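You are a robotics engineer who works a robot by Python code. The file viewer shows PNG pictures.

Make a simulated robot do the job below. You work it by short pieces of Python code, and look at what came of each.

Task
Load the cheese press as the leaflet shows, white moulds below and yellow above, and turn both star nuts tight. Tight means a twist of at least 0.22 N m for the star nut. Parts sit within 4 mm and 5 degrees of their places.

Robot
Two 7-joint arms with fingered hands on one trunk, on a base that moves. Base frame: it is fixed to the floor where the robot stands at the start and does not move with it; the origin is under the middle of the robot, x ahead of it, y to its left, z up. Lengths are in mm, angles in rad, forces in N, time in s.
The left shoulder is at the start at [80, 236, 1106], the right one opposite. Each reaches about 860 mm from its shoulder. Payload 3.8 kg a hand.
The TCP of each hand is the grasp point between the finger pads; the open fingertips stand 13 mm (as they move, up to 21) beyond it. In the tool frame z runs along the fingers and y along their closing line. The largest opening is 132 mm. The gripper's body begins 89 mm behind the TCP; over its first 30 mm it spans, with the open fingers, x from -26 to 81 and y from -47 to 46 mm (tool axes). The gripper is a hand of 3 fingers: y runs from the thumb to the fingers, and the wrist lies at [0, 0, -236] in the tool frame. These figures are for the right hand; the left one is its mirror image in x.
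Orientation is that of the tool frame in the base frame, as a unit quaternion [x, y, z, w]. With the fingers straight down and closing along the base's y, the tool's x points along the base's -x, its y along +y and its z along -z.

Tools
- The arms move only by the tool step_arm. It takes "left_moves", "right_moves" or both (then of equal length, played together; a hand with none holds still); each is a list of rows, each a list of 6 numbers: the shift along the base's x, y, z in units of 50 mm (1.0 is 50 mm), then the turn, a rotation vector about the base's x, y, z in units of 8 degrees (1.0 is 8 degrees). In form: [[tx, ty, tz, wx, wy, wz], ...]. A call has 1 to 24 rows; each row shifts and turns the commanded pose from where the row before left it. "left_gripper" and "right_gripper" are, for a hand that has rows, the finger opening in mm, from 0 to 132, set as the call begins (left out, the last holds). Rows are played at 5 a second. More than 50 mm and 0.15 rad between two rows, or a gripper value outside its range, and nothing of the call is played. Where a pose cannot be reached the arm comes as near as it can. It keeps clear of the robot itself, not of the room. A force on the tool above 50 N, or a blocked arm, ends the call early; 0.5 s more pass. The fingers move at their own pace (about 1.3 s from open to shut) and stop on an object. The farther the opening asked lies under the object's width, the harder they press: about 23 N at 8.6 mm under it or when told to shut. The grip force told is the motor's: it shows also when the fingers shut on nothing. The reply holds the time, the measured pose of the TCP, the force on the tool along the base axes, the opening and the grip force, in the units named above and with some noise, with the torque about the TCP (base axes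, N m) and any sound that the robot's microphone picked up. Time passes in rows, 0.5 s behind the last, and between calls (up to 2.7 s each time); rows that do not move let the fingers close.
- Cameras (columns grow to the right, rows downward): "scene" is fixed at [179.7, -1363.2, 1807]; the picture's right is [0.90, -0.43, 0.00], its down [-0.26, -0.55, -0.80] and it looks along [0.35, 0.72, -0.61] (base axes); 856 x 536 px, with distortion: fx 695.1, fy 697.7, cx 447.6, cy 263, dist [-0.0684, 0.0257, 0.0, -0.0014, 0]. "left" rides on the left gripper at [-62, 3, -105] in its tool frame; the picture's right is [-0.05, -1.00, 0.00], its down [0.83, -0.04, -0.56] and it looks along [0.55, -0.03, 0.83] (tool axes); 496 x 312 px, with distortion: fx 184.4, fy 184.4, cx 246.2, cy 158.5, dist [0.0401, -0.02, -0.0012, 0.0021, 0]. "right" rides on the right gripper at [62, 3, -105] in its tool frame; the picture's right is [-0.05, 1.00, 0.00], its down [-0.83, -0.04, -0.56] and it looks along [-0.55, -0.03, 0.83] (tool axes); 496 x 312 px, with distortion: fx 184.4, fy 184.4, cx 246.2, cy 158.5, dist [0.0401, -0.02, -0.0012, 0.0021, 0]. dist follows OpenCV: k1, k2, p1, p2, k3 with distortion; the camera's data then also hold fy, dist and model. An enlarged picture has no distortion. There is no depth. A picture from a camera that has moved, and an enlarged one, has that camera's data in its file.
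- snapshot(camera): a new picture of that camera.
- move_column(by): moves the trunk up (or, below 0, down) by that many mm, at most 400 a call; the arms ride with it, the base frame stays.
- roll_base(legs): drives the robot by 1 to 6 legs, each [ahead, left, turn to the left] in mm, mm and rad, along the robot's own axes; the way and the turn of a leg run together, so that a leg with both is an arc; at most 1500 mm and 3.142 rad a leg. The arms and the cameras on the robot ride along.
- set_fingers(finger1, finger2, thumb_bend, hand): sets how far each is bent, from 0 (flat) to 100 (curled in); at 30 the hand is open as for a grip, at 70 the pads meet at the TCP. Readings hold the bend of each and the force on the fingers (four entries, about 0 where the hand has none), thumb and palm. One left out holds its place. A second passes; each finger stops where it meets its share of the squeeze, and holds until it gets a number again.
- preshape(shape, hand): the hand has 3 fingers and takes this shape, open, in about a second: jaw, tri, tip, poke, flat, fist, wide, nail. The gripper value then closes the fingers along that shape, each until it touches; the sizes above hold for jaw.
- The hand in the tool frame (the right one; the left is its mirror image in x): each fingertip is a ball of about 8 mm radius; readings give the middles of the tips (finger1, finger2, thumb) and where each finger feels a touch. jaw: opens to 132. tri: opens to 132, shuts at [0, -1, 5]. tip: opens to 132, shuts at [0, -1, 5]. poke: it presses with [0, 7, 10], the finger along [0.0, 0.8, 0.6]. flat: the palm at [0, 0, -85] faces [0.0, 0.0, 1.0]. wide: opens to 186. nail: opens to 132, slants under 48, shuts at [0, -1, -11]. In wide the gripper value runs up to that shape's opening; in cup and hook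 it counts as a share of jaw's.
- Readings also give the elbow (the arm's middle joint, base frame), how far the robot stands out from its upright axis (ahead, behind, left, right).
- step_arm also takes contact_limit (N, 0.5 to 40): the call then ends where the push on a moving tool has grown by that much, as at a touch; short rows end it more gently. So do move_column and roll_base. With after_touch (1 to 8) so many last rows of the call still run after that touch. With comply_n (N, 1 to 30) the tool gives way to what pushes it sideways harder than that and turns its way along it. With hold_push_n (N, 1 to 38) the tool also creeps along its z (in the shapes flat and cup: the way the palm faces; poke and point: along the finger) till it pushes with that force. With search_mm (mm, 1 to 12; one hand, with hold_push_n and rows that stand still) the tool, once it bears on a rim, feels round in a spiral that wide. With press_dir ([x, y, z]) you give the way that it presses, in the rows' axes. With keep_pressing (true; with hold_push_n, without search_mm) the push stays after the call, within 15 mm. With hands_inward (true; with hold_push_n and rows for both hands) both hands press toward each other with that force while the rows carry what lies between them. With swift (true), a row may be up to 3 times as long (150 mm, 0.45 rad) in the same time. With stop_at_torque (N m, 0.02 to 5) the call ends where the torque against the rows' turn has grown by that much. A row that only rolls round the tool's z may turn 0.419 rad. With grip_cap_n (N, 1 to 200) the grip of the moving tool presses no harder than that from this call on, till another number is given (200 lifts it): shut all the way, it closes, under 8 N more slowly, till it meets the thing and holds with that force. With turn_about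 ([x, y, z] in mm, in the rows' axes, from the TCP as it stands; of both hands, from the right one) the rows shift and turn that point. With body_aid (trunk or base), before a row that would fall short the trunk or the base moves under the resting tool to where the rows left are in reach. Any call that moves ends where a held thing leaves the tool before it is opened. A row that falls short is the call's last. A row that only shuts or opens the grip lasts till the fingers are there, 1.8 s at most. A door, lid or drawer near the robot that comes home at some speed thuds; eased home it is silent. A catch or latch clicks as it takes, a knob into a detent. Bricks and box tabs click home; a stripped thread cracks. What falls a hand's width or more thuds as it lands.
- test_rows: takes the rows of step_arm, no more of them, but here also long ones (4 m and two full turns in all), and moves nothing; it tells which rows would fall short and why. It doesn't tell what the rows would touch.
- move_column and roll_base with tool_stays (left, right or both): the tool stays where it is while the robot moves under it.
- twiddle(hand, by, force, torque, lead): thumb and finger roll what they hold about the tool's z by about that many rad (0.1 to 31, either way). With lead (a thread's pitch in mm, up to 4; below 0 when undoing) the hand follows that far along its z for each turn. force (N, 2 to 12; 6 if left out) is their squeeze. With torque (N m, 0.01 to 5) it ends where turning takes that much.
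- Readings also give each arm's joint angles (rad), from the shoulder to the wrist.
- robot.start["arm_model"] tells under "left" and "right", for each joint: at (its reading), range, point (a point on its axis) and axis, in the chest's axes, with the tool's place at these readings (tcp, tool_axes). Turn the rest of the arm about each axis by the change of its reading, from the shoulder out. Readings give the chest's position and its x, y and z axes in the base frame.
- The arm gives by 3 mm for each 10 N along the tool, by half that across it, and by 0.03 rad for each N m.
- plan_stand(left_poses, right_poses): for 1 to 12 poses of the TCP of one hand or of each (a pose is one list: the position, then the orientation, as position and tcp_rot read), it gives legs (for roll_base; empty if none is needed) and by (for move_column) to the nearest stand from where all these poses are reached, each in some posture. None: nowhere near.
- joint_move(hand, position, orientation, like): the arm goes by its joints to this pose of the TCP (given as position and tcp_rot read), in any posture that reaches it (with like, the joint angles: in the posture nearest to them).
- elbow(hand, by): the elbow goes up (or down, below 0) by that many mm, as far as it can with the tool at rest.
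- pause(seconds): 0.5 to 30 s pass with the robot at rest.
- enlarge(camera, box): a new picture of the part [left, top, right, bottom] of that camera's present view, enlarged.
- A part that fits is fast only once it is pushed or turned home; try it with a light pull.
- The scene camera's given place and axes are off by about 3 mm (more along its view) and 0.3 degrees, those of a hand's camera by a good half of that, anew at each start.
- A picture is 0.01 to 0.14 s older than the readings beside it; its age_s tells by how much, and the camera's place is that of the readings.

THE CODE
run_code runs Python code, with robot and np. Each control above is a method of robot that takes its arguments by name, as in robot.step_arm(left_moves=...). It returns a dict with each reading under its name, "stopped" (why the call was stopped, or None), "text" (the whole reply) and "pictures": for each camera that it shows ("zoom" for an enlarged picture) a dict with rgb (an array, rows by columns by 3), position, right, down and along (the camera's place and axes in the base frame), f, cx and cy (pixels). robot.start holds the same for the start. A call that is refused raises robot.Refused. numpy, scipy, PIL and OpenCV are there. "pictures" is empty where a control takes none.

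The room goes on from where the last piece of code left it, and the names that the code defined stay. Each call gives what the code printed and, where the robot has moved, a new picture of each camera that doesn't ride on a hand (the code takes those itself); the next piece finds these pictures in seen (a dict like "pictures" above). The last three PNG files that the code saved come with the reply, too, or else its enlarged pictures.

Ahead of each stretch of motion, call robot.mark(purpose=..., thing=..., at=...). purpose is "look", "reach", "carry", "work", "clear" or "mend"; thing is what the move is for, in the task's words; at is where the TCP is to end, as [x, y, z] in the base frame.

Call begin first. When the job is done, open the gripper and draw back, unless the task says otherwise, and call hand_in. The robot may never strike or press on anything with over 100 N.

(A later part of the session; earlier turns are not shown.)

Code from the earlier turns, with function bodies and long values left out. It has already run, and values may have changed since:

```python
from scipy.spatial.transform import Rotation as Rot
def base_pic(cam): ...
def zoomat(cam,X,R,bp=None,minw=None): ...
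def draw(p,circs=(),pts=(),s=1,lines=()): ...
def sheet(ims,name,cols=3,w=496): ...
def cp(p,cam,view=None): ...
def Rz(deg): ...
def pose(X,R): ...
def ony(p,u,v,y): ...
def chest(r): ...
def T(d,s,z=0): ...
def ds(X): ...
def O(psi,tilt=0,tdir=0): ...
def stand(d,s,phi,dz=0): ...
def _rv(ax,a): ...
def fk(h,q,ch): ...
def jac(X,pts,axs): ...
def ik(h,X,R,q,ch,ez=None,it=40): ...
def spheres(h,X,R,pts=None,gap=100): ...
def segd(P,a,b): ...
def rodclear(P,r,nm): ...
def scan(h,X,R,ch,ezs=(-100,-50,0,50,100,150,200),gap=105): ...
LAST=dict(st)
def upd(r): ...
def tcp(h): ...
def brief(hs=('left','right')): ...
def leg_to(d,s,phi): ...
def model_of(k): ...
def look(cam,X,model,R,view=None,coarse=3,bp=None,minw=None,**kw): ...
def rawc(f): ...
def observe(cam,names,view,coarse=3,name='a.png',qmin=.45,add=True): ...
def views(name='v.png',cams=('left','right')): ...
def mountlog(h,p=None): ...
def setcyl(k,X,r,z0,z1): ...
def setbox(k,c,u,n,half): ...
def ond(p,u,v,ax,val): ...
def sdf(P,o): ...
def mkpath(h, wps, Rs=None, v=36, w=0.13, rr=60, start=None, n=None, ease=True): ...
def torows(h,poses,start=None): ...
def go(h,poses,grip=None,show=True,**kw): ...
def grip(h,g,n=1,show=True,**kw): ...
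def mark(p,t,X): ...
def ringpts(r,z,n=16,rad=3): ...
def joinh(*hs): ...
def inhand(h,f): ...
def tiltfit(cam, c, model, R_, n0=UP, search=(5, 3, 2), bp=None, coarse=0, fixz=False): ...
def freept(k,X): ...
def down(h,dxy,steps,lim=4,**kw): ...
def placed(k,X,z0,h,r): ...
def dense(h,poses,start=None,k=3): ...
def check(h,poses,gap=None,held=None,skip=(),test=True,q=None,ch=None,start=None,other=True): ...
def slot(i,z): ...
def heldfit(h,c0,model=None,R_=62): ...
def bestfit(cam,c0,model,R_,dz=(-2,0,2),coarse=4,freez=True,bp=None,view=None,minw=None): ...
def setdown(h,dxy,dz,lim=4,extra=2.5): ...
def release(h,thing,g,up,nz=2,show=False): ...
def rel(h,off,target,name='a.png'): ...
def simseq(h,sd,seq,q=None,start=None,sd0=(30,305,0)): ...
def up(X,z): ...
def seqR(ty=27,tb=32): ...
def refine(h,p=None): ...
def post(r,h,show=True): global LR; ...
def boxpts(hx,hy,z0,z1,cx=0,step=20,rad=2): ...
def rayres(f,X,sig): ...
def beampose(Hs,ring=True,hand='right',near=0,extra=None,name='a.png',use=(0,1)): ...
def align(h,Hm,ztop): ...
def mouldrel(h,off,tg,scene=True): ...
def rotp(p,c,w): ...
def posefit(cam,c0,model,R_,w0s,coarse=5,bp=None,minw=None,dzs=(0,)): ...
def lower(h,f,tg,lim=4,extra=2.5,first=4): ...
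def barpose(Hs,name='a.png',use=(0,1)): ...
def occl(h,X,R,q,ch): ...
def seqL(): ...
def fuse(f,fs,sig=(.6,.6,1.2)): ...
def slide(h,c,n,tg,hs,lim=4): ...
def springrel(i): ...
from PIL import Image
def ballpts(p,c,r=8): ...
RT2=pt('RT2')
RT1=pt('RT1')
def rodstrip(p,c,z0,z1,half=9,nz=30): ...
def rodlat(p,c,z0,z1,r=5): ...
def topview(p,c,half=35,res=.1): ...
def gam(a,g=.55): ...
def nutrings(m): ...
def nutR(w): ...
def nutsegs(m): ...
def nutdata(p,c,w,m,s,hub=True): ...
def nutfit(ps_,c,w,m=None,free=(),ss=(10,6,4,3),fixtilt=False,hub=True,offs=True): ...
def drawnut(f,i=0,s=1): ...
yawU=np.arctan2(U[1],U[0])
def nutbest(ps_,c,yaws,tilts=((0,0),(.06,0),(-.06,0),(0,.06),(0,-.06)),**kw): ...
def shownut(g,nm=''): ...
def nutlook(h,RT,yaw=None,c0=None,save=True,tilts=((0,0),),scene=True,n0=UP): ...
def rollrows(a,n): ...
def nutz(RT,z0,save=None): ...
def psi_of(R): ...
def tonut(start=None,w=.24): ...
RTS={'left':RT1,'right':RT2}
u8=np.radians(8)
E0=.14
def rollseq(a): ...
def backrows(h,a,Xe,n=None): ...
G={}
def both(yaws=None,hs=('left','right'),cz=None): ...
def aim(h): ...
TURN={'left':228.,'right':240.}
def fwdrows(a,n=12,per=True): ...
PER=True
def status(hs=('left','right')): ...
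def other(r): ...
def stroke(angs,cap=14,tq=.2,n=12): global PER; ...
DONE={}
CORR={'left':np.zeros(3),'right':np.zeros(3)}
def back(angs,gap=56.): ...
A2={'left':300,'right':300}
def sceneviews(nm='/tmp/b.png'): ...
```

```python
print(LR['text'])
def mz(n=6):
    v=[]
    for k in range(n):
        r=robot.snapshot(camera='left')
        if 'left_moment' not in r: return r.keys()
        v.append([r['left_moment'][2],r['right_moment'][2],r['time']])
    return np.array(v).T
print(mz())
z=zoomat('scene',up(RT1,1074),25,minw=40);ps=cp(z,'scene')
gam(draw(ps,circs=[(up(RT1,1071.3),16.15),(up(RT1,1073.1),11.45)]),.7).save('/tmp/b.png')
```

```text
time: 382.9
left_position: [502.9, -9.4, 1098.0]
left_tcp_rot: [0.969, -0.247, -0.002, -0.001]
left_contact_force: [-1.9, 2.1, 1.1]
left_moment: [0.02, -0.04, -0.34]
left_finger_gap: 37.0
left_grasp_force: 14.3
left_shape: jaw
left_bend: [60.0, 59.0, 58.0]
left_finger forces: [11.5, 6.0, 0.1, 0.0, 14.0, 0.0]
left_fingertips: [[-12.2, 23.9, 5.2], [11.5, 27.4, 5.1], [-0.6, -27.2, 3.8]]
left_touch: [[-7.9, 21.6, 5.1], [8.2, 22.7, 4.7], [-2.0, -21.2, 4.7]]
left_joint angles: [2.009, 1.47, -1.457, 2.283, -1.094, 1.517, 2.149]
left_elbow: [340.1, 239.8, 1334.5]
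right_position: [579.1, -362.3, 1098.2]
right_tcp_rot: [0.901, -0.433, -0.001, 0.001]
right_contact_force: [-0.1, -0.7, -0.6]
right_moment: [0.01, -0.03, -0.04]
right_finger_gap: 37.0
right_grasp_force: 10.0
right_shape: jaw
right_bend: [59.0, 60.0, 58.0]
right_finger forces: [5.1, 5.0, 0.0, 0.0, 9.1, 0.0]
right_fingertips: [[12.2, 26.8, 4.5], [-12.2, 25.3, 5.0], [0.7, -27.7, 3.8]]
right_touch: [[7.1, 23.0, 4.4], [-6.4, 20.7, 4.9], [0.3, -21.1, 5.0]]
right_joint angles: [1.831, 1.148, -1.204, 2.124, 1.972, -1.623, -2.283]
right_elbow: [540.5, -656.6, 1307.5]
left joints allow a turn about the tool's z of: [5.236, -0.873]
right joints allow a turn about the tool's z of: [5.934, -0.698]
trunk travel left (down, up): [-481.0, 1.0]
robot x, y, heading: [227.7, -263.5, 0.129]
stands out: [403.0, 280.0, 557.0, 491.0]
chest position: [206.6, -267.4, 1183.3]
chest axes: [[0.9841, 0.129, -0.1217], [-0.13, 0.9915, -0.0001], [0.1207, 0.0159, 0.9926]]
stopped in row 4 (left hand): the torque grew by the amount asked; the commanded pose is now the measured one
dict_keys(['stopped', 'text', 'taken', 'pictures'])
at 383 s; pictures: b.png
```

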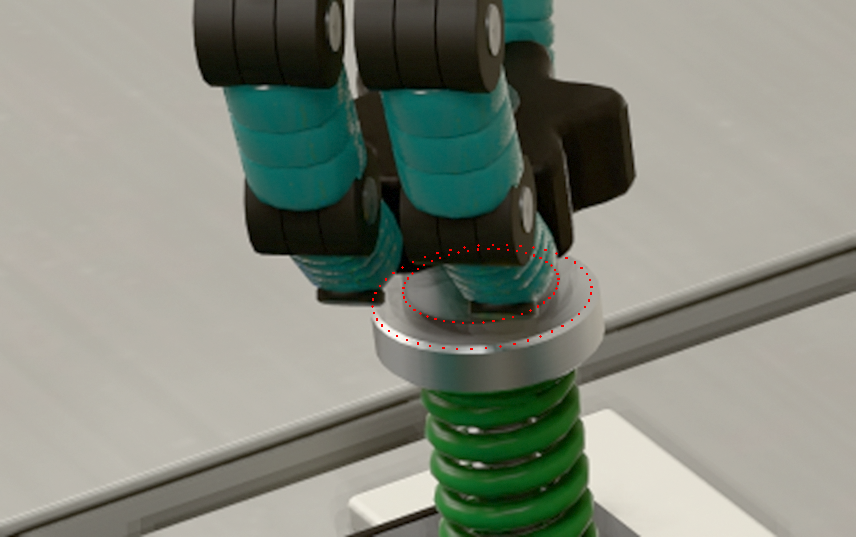

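```python
def creep(h,a,n,tq=None,cap=None,hold=1):
    kw={}
    if tq: kw['stop_at_torque']=tq
    if cap: kw.update({'grip_cap_n':cap,h+'_gripper':0.})
    rows=[[0,0,float(-a/n/2/np.pi*1.5/50),0,0,float(-a/n/u8)]]*n+[[0.]*6]*hold
    R0=tcp(h)[1];y0=G[h]['w'][2];r=upd(robot.step_arm(**{h+'_moves':rows},**kw));post(r,h,False)
    da=-np.degrees(Rot.from_matrix(tcp(h)[1]@R0.T).as_rotvec()[2]);print(other(r));status()
    both({h:y0-np.radians(da)},hs=(h,));t=np.degrees(y0-G[h]['w'][2]);TURN[h]+=t
    print('  hand',round(da,2),'nut',round(t,2),'total',round(TURN[h],1),'Mz',LAST[h+'_moment'][2]);return r
mark('work','star nut',tcp('left')[0])
r=creep('left',.04,4,cap=20)
```

```text
['time: 384.0']
  left F [-2.0, 1.2, 0.0] M [0.0, 0.01, 0.05] gap 36.7 grip 19.6 j7 2.119 elbow z 1337.5
  right F [-0.2, 0.0, 0.2] M [0.04, -0.04, -0.06] gap 36.6 grip 9.3 j7 -2.283 elbow z 1307.5
left nut [ 488.66  116.5  1102.46] yaw 3.8 [(100, 105)] inhand [ 1.23  0.75 -4.4 ] psi 137.3 tooltilt [0.05 0.35]
  hand 1.88 nut 0.04 total 1437.2 Mz 0.05
at 384 s; pictures: scene, a.png
```

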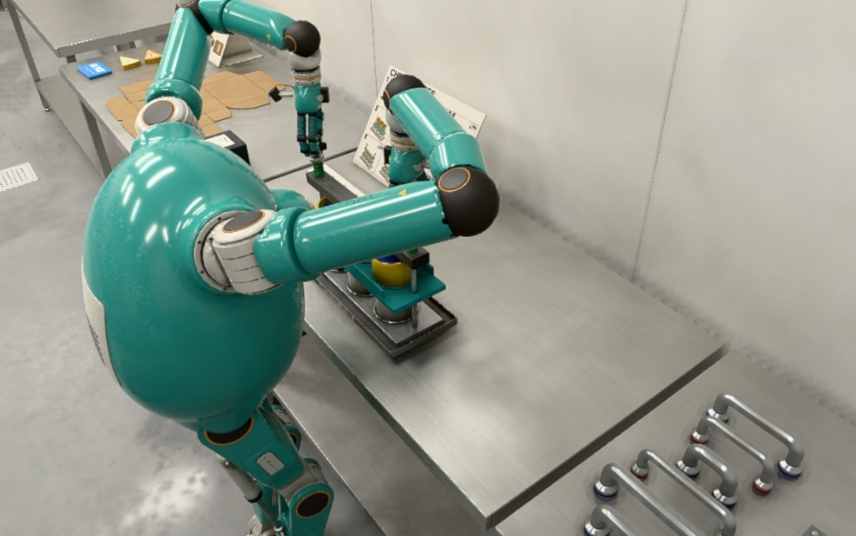

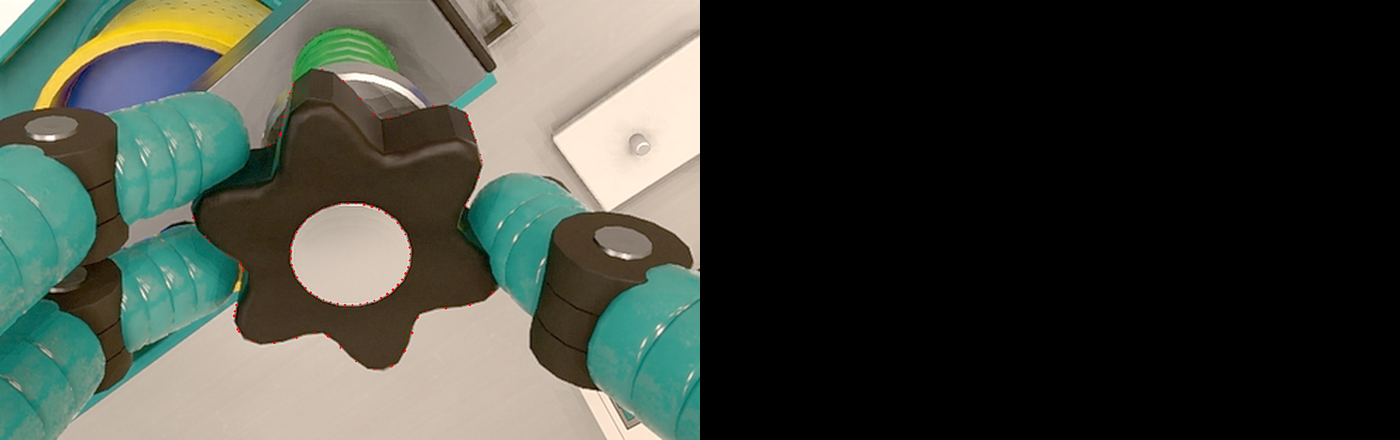

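```python
mark('work','star nut',tcp('right')[0])
r=creep('right',.52,23,tq=.2,cap=20)
```

```text
EXTRA {'stopped in row 18 (right hand)': 'the torque grew by the amount asked; the commanded pose is now the measured one'}
['time: 390.1', 'stopped in row 18 (right hand): the torque grew by the amount asked; the commanded pose is now the measured one']
  left F [-0.1, 0.4, 0.7] M [-0.04, 0.0, 0.05] gap 36.7 grip 20.1 j7 2.119 elbow z 1335.3
  right F [1.3, 0.6, 0.6] M [-0.02, -0.02, 0.1] gap 36.2 grip 20.2 j7 -1.915 elbow z 1316.1
right nut [ 489.09  475.66 1101.95] yaw 21.6 [(91, 103)] inhand [-0.28  0.44 -3.44] psi 95.0 tooltilt [-0.05 -0.02]
  hand 21.32 nut 20.16 total 1421.0 Mz 0.1
at 390 s; pictures: scene, a.png
```

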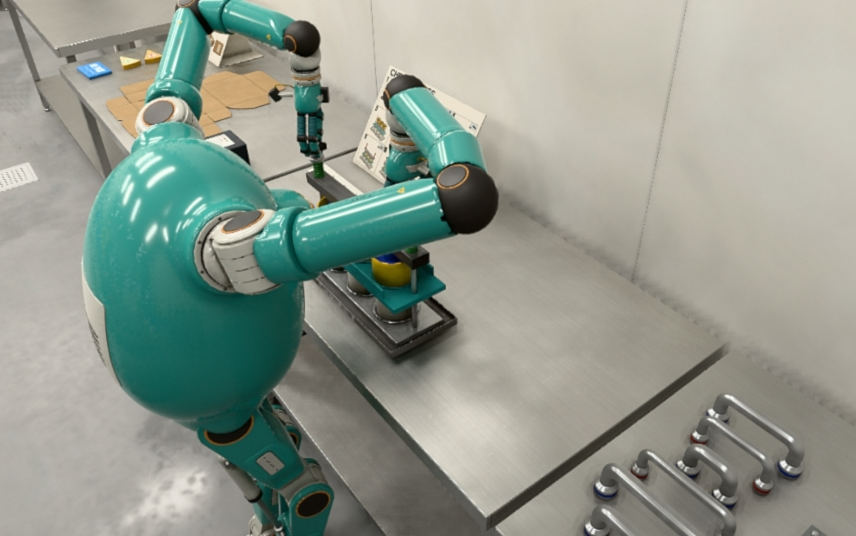

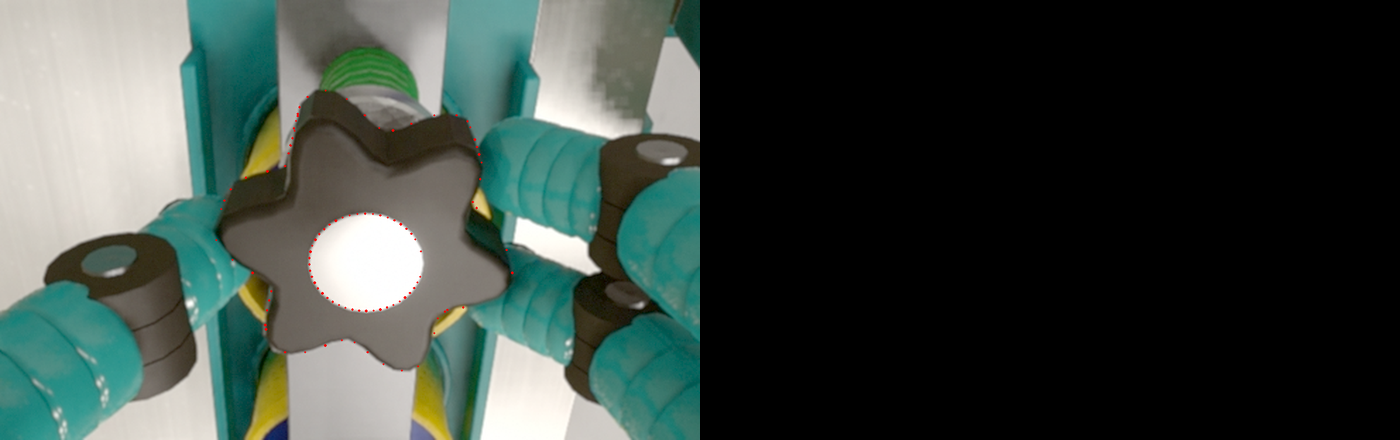

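```python
r=creep('right',.40,23,tq=.23)
```

```text
EXTRA {'stopped in row 12 (right hand)': 'the torque grew by the amount asked; the commanded pose is now the measured one'}
['time: 396.3', 'stopped in row 12 (right hand): the torque grew by the amount asked; the commanded pose is now the measured one']
  left F [-0.7, 0.5, -0.1] M [0.0, 0.0, 0.02] gap 36.7 grip 19.6 j7 2.119 elbow z 1339.2
  right F [0.2, 0.3, -0.1] M [0.01, 0.0, 0.22] gap 36.2 grip 19.6 j7 -1.742 elbow z 1316.4
right nut [ 491.14  477.2  1102.84] yaw 11.7 [(102, 111)] inhand [-0.22  0.45 -3.64] psi 85.0 tooltilt [ 0.01 -0.31]
  hand 10.02 nut 9.86 total 1430.9 Mz 0.22
at 396 s; pictures: scene, a.png
```

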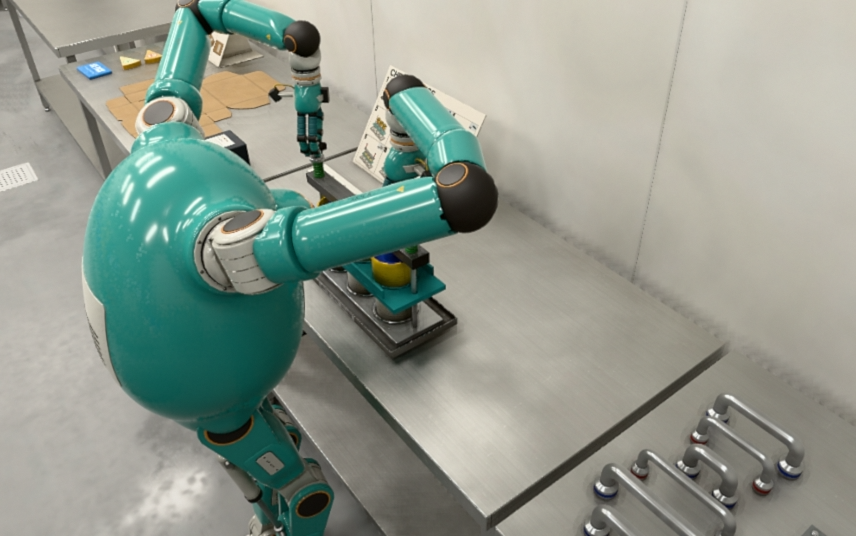

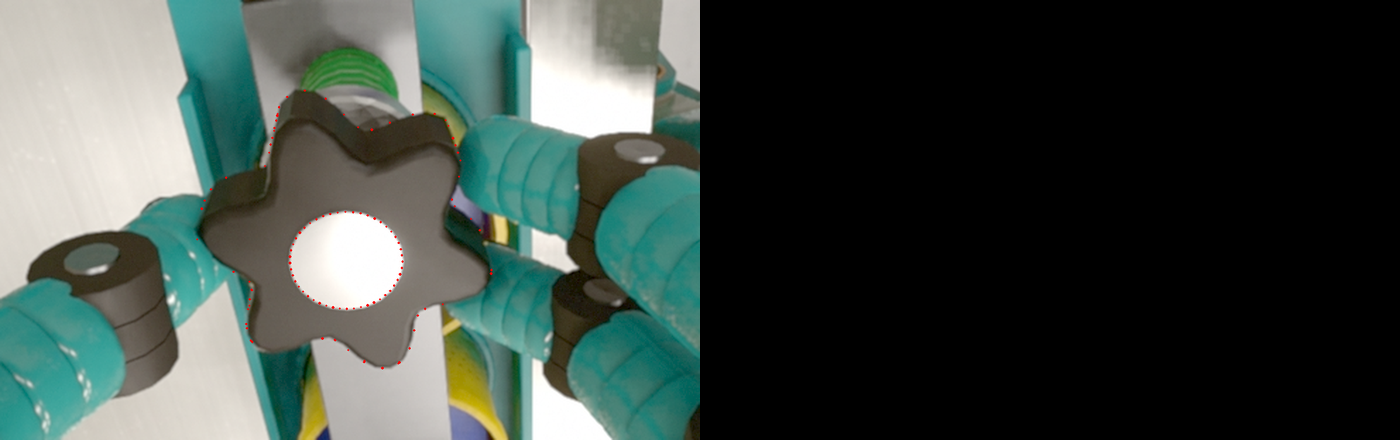

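```python
mark('work','star nuts',tcp('left')[0])
R0={h:tcp(h)[1] for h in A2};y0={h:G[h]['w'][2] for h in A2}
r=upd(robot.step_arm(left_moves=rollrows(-.036,4)+[[0.]*6],right_moves=rollrows(-.036,4)+[[0.]*6]))
for h in A2: post(r,h,False)
print(other(r));status();both(y0)
for h in A2:
    t=np.degrees(y0[h]-G[h]['w'][2]);TURN[h]+=t;print(h,'nut turned',round(t,2),round(TURN[h],1))
```

```text
['time: 397.3']
  left F [-0.5, 0.1, 0.0] M [0.01, 0.02, 0.37] gap 36.5 grip 19.9 j7 2.094 elbow z 1336.9
  right F [1.7, 0.5, 0.5] M [-0.03, 0.01, 0.37] gap 36.2 grip 20.5 j7 -1.709 elbow z 1316.4
left nut [ 490.13  118.11 1101.64] yaw 3.8 [(107, 110)] inhand [ 1.26  0.68 -4.43] psi 135.9 tooltilt [0.13 0.19]
right nut [ 490.12  476.13 1101.88] yaw 10.3 [(111, 117)] inhand [-0.22  0.45 -3.74] psi 82.9 tooltilt [ 0.22 -0.33]
left nut turned 0.0 1437.2
right nut turned 1.45 1432.3
at 397 s; pictures: scene, a.png
```

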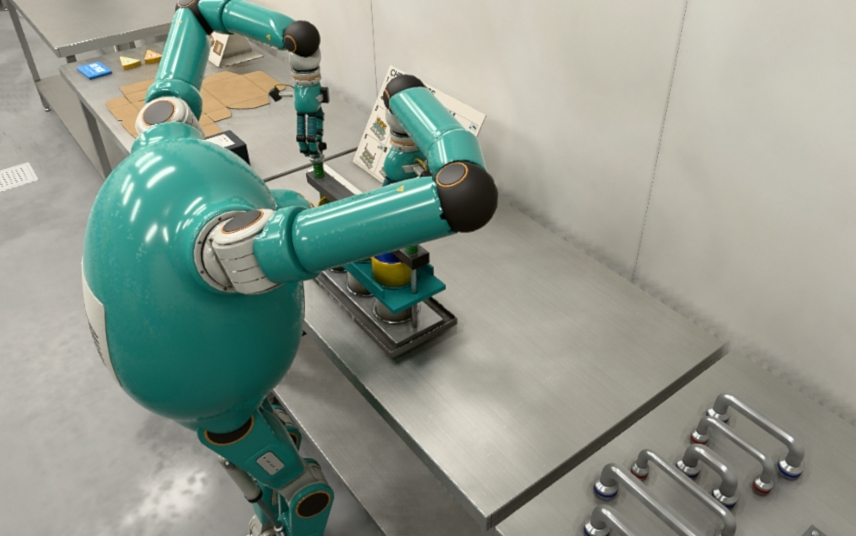

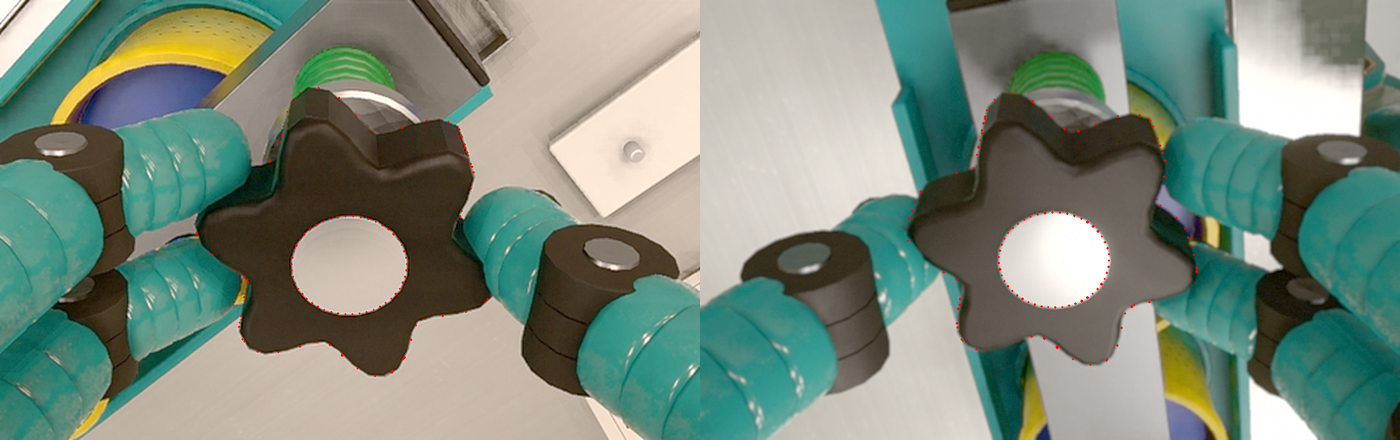

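```python
setcyl('N1',RT1,25,1073,1103.2);setcyl('N2',RT2,25,1073,1103.2)
Xl,Rl_=tcp('left');Xr,Rr=tcp('right')
n=11
pl_=[(Xl,Rl_)]+mkpath('left',[Xl+[0,0,65],T(470,20,1165),T(440,-110,1100)],O(100),n=n)
pr_=[(Xr,Rr)]+mkpath('right',[Xr+[0,0,65],T(470,600,1160),T(437,770,1020)],O(70),n=n)
check('left',pl_,gap=70,test=False,skip=());check('right',pr_,gap=70,test=False)
a,b=torows('left',pl_),torows('right',pr_);print([round(max(np.linalg.norm(r[:3]) for r in x)*50) for x in(a,b)])
print([np.round(ds(p[0])).tolist() for p in pr_[:5]])
print(robot.test_rows(left_moves=a,right_moves=b)['text'].split('\n')[0])
```

```text
left 36 rows; ikerr 0.0 q [ 1.91  2.18 -1.5   2.24 -1.17  1.71  0.71] elbow [ 174.43 -237.24 1284.45] | [(10, 'N1', 'dist', 0), (26, 'A1', 'dist', 2), (31, 'rod1', 'dist', 2), (34, 'S1', 'dist', 0)]
right 36 rows; ikerr 0.0 q [ 1.5   1.97 -1.4   2.12  1.84 -1.41 -2.41] elbow [ 152.49  852.83 1296.28] | [(10, 'N2', 'dist', 0), (26, 'A2', 'dist', 0), (30, 'rod2', 'dist', 0), (35, 'S2', 'dist', 2)]
[30, 40]
[[491.0, 476.0, 1098.0], [490.0, 477.0, 1120.0], [487.0, 495.0, 1154.0], [481.0, 534.0, 1162.0], [474.0, 574.0, 1158.0]]
every row is in reach
at 397 s; pictures: scene
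```

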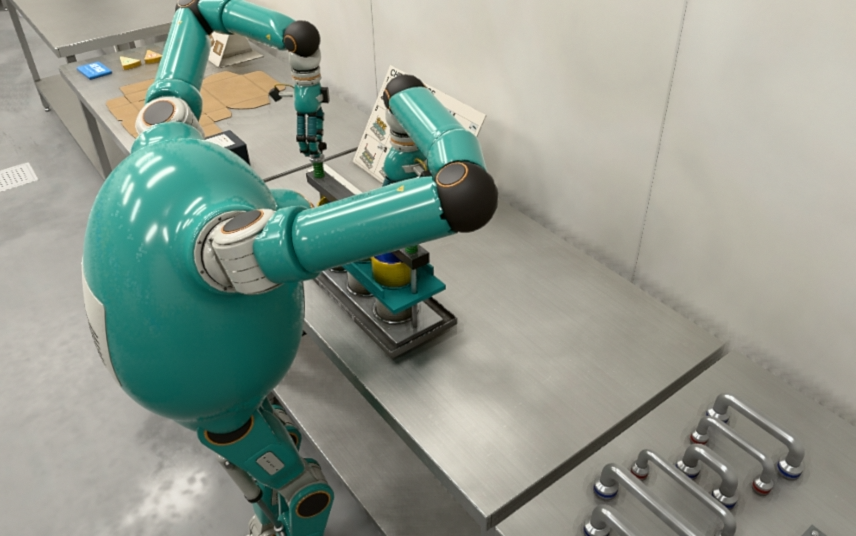

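```python
mark('clear','star nuts',pr_[-1][0])
r=upd(robot.step_arm(left_moves=a,right_moves=b,left_gripper=76.,right_gripper=76.))
for h in A2: post(r,h,False)
print(other(r));brief()
print(nutz(RT1,1103.2),nutz(RT2,1103.2))
ims=[]
for h,RT in RTS.items():
    ps=cp(zoomat('scene',up(RT,1085),38,minw=60),'scene')
    g=nutfit([ps],up(RT,1103.2),[0,0,G[h]['w'][2]]);print(h,'yaw',round(np.degrees(g['w'][2]-yawU)%60,1),'tilt',np.degrees(ds(g['n'])[:2]),g['q']);ims.append(gam(ps['rgb'],.75))
sheet(ims,'/tmp/a.png',cols=2,w=856)
z=robot.enlarge(camera='scene',box=[215,130,585,362])['pictures']['zoom'];Image.fromarray(z['rgb']).resize((1284,804),Image.LANCZOS).save('/tmp/b.png')
```

```text
['time: 401.1']
t 401.1 stopped None base [227.8, -263.5, 0.129] chest [206.2, -267.6, 1183.6]
left [ 404.13  201.86 1100.06] ds [ 437.73 -111.63 1100.06] F [0.4, -0.2, -0.1] M [-0.01, -0.02, 0.03] gap 75.1 grip 0.1 
   q [1.913, 2.192, -1.511, 2.234, -1.176, 1.705, 0.695] elbow [ 172.47 -235.7  1281.8 ] rod (208, 'box1')
right [ 590.57 -659.4  1020.77] ds [ 437.41  769.58 1020.77] F [0.5, -0.7, 0.2] M [0.0, 0.0, 0.0] gap 75.5 grip 0.0 
   q [1.435, 1.969, -1.34, 2.121, 1.852, -1.403, -2.407] elbow [ 151.61  851.88 1297.2 ] rod (242, 'box2')
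(np.float64(1103.16), 0.03, np.float64(1.0)) (np.float64(1103.25), -0.07, np.float64(1.0))
left yaw 3.8 tilt [-0.25  0.21] [(103, 122)]
right yaw 10.4 tilt [-0.03  0.17] [(102, 123)]
at 401 s; pictures: scene, a.png, b.png
```

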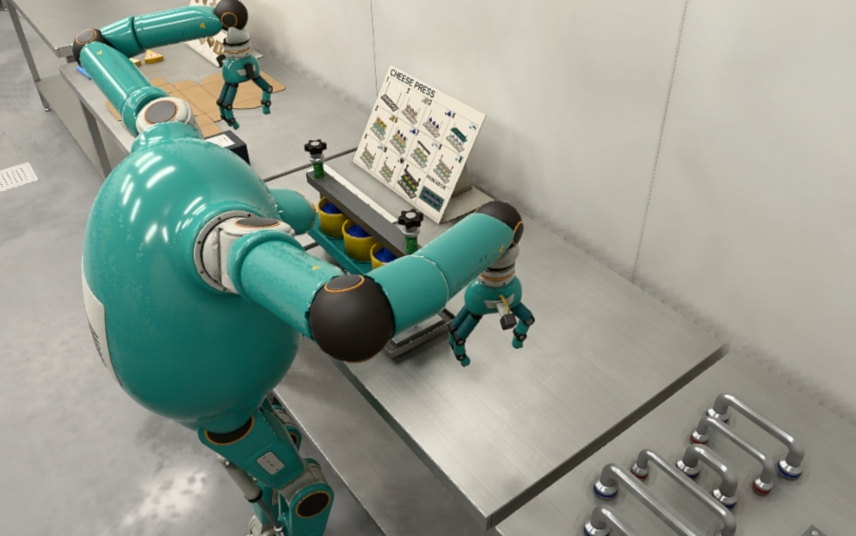

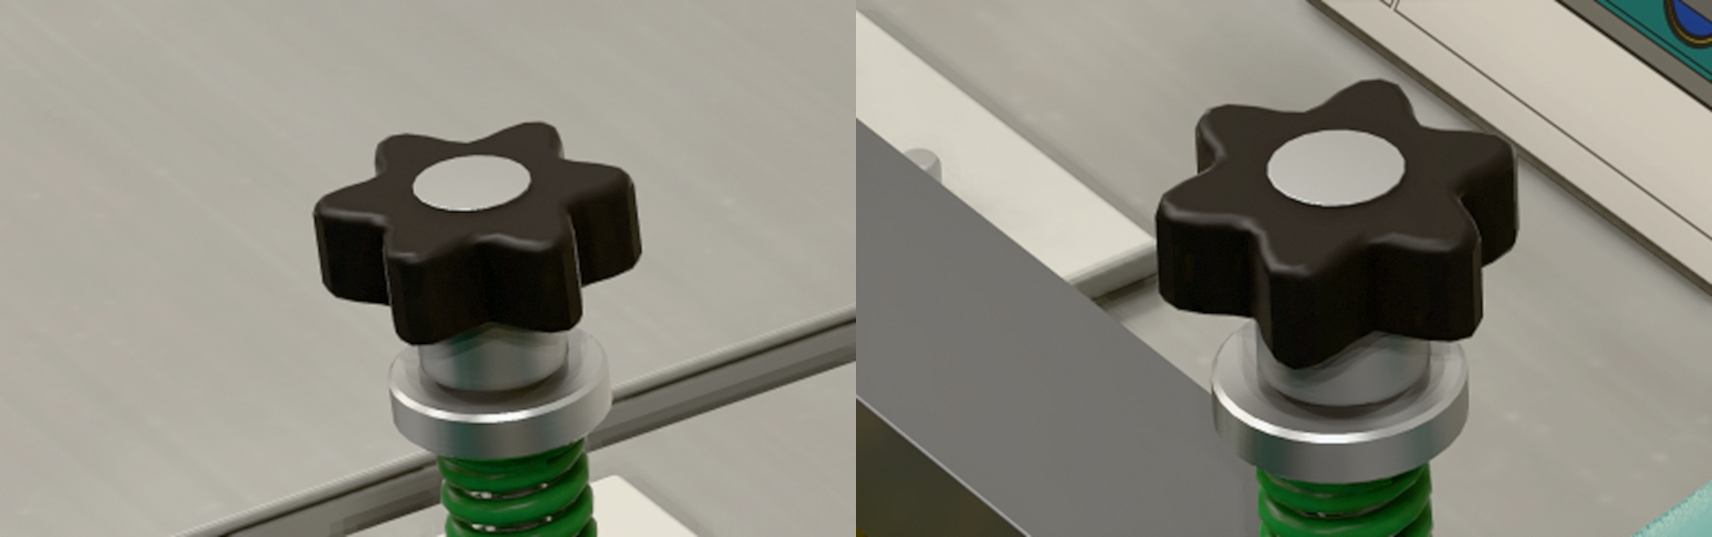

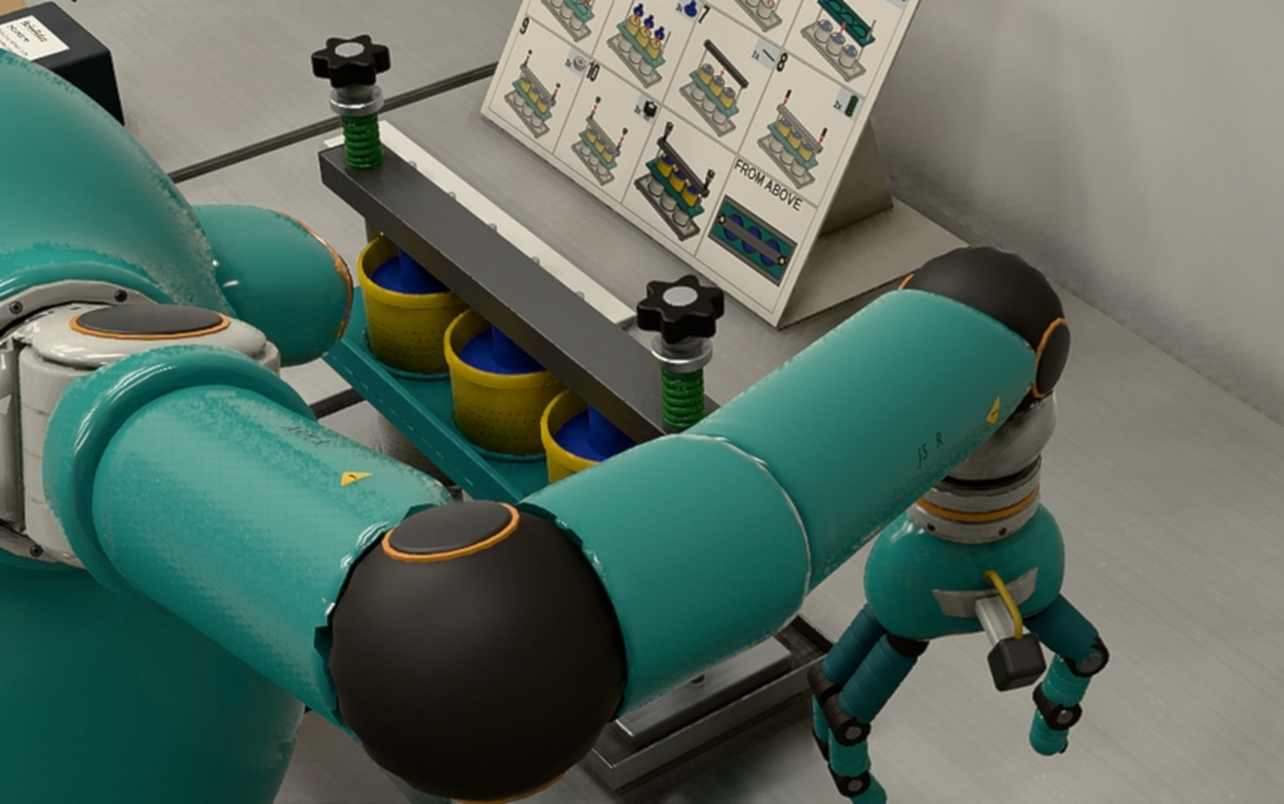

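```python
ims=[]
for h in A2:
    bp=base_pic(h);z=zoomat(h,T(490,297,930),260,cp(bp,h));ims.append(Image.fromarray(z['rgb']))
    ims.append(Image.fromarray(bp['rgb']))
sheet(ims,'/tmp/a.png',cols=2,w=800)
for h,RT in RTS.items():
    fw=bestfit('scene',up(RT,1071.3),[[0,16.15,'near']],30,minw=60,dz=(0,),freez=False);print(h,'washer',ds(fw['c']-RT),fw['q'])
ims=[]
for h,RT in RTS.items():
    z=zoomat(h,up(RT,1075),30,cp(base_pic(h),h),minw=70);ims.append(gam(z['rgb'],.75))
sheet(ims,'/tmp/b.png',cols=2,w=800)
```

```text
left washer [ -0.31   1.5  -16.29] 0.74
right washer [ -1.3    0.06 -16.29] 0.62
Traceback (most recent call last):
  File "code165", line 10, in <module>
    z=zoomat(h,up(RT,1075),30,cp(base_pic(h),h),minw=70);ims.append(gam(z['rgb'],.75))
  File "code8", line 12, in zoomat
    return robot.enlarge(camera=cam,box=[int(round(x)) for x in box])['pictures']['zoom']
           ~~~~~~~~~~~~~^^^^^^^^^^^^^^^^^^^^^^^^^^^^^^^^^^^^^^^^^^^^^
Refused: 343 is not a number from 0 to 312
at 401 s; pictures: a.png
```

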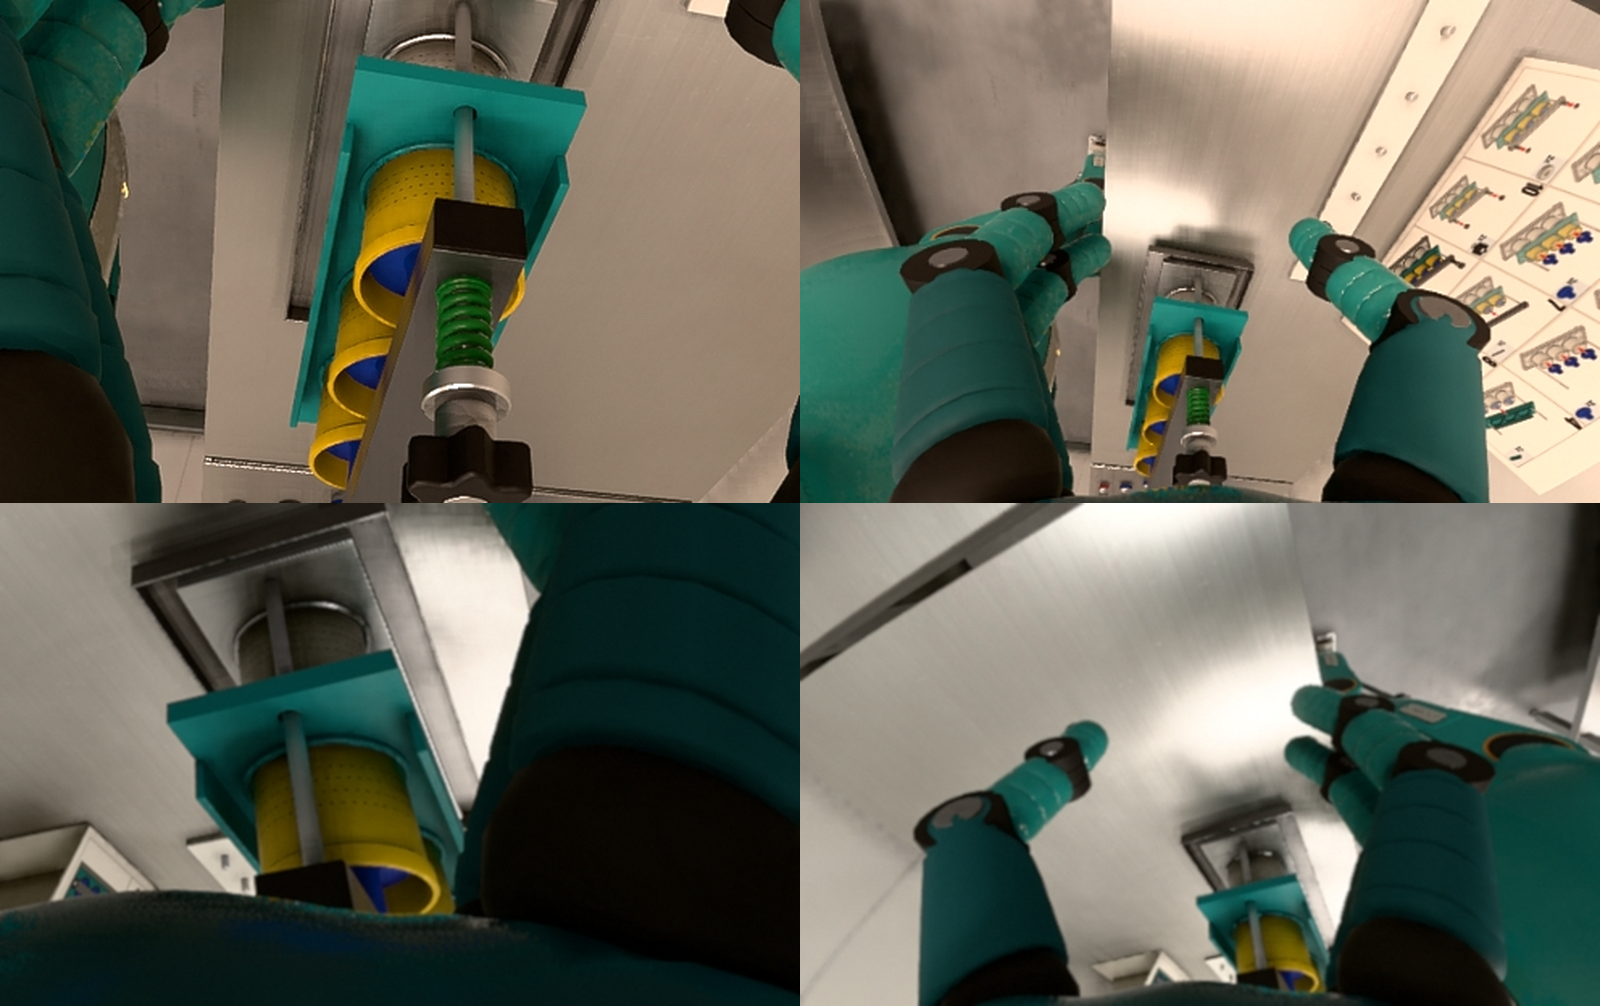

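```python
z=zoomat('left',up(RT1,1075),25,cp(base_pic('left'),'left'),minw=60);p=cp(z,'left')
a=gam(z['rgb'],.75)
zs=zoomat('scene',up(RT2,1073),20,minw=40);b=gam(zs['rgb'],.75)
sheet([a,b],'/tmp/b.png',cols=2,w=800)
```

```text
at 401 s; pictures: b.png
```

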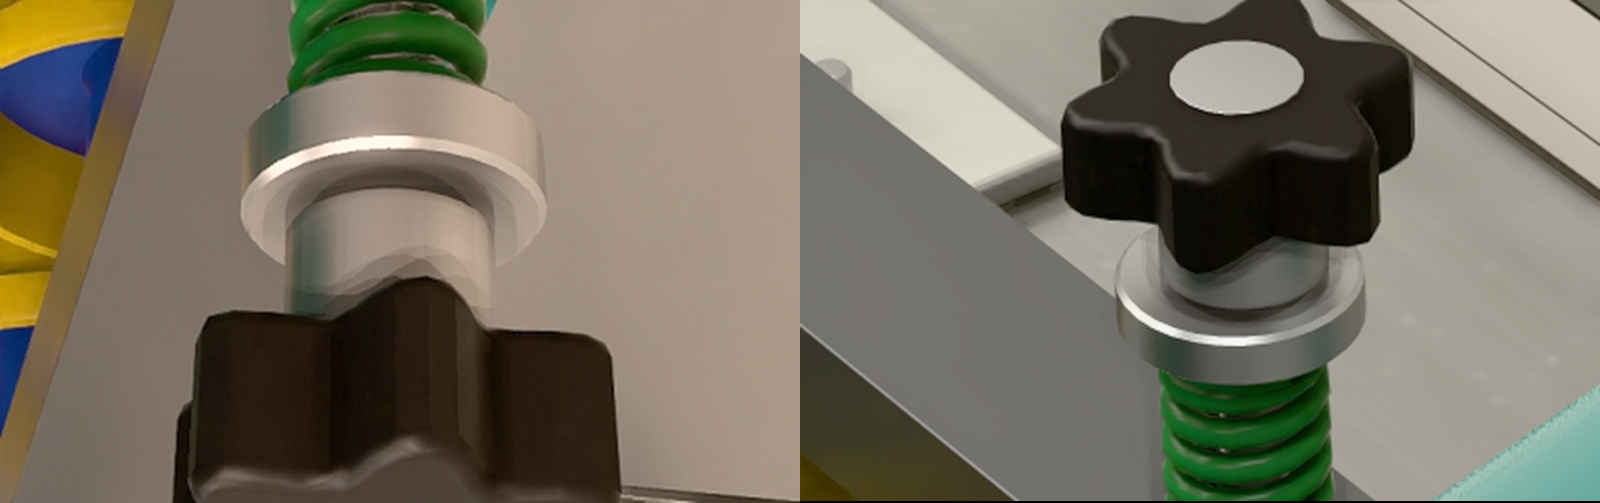

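Request:
hand_in()

```text
Handed in.
```

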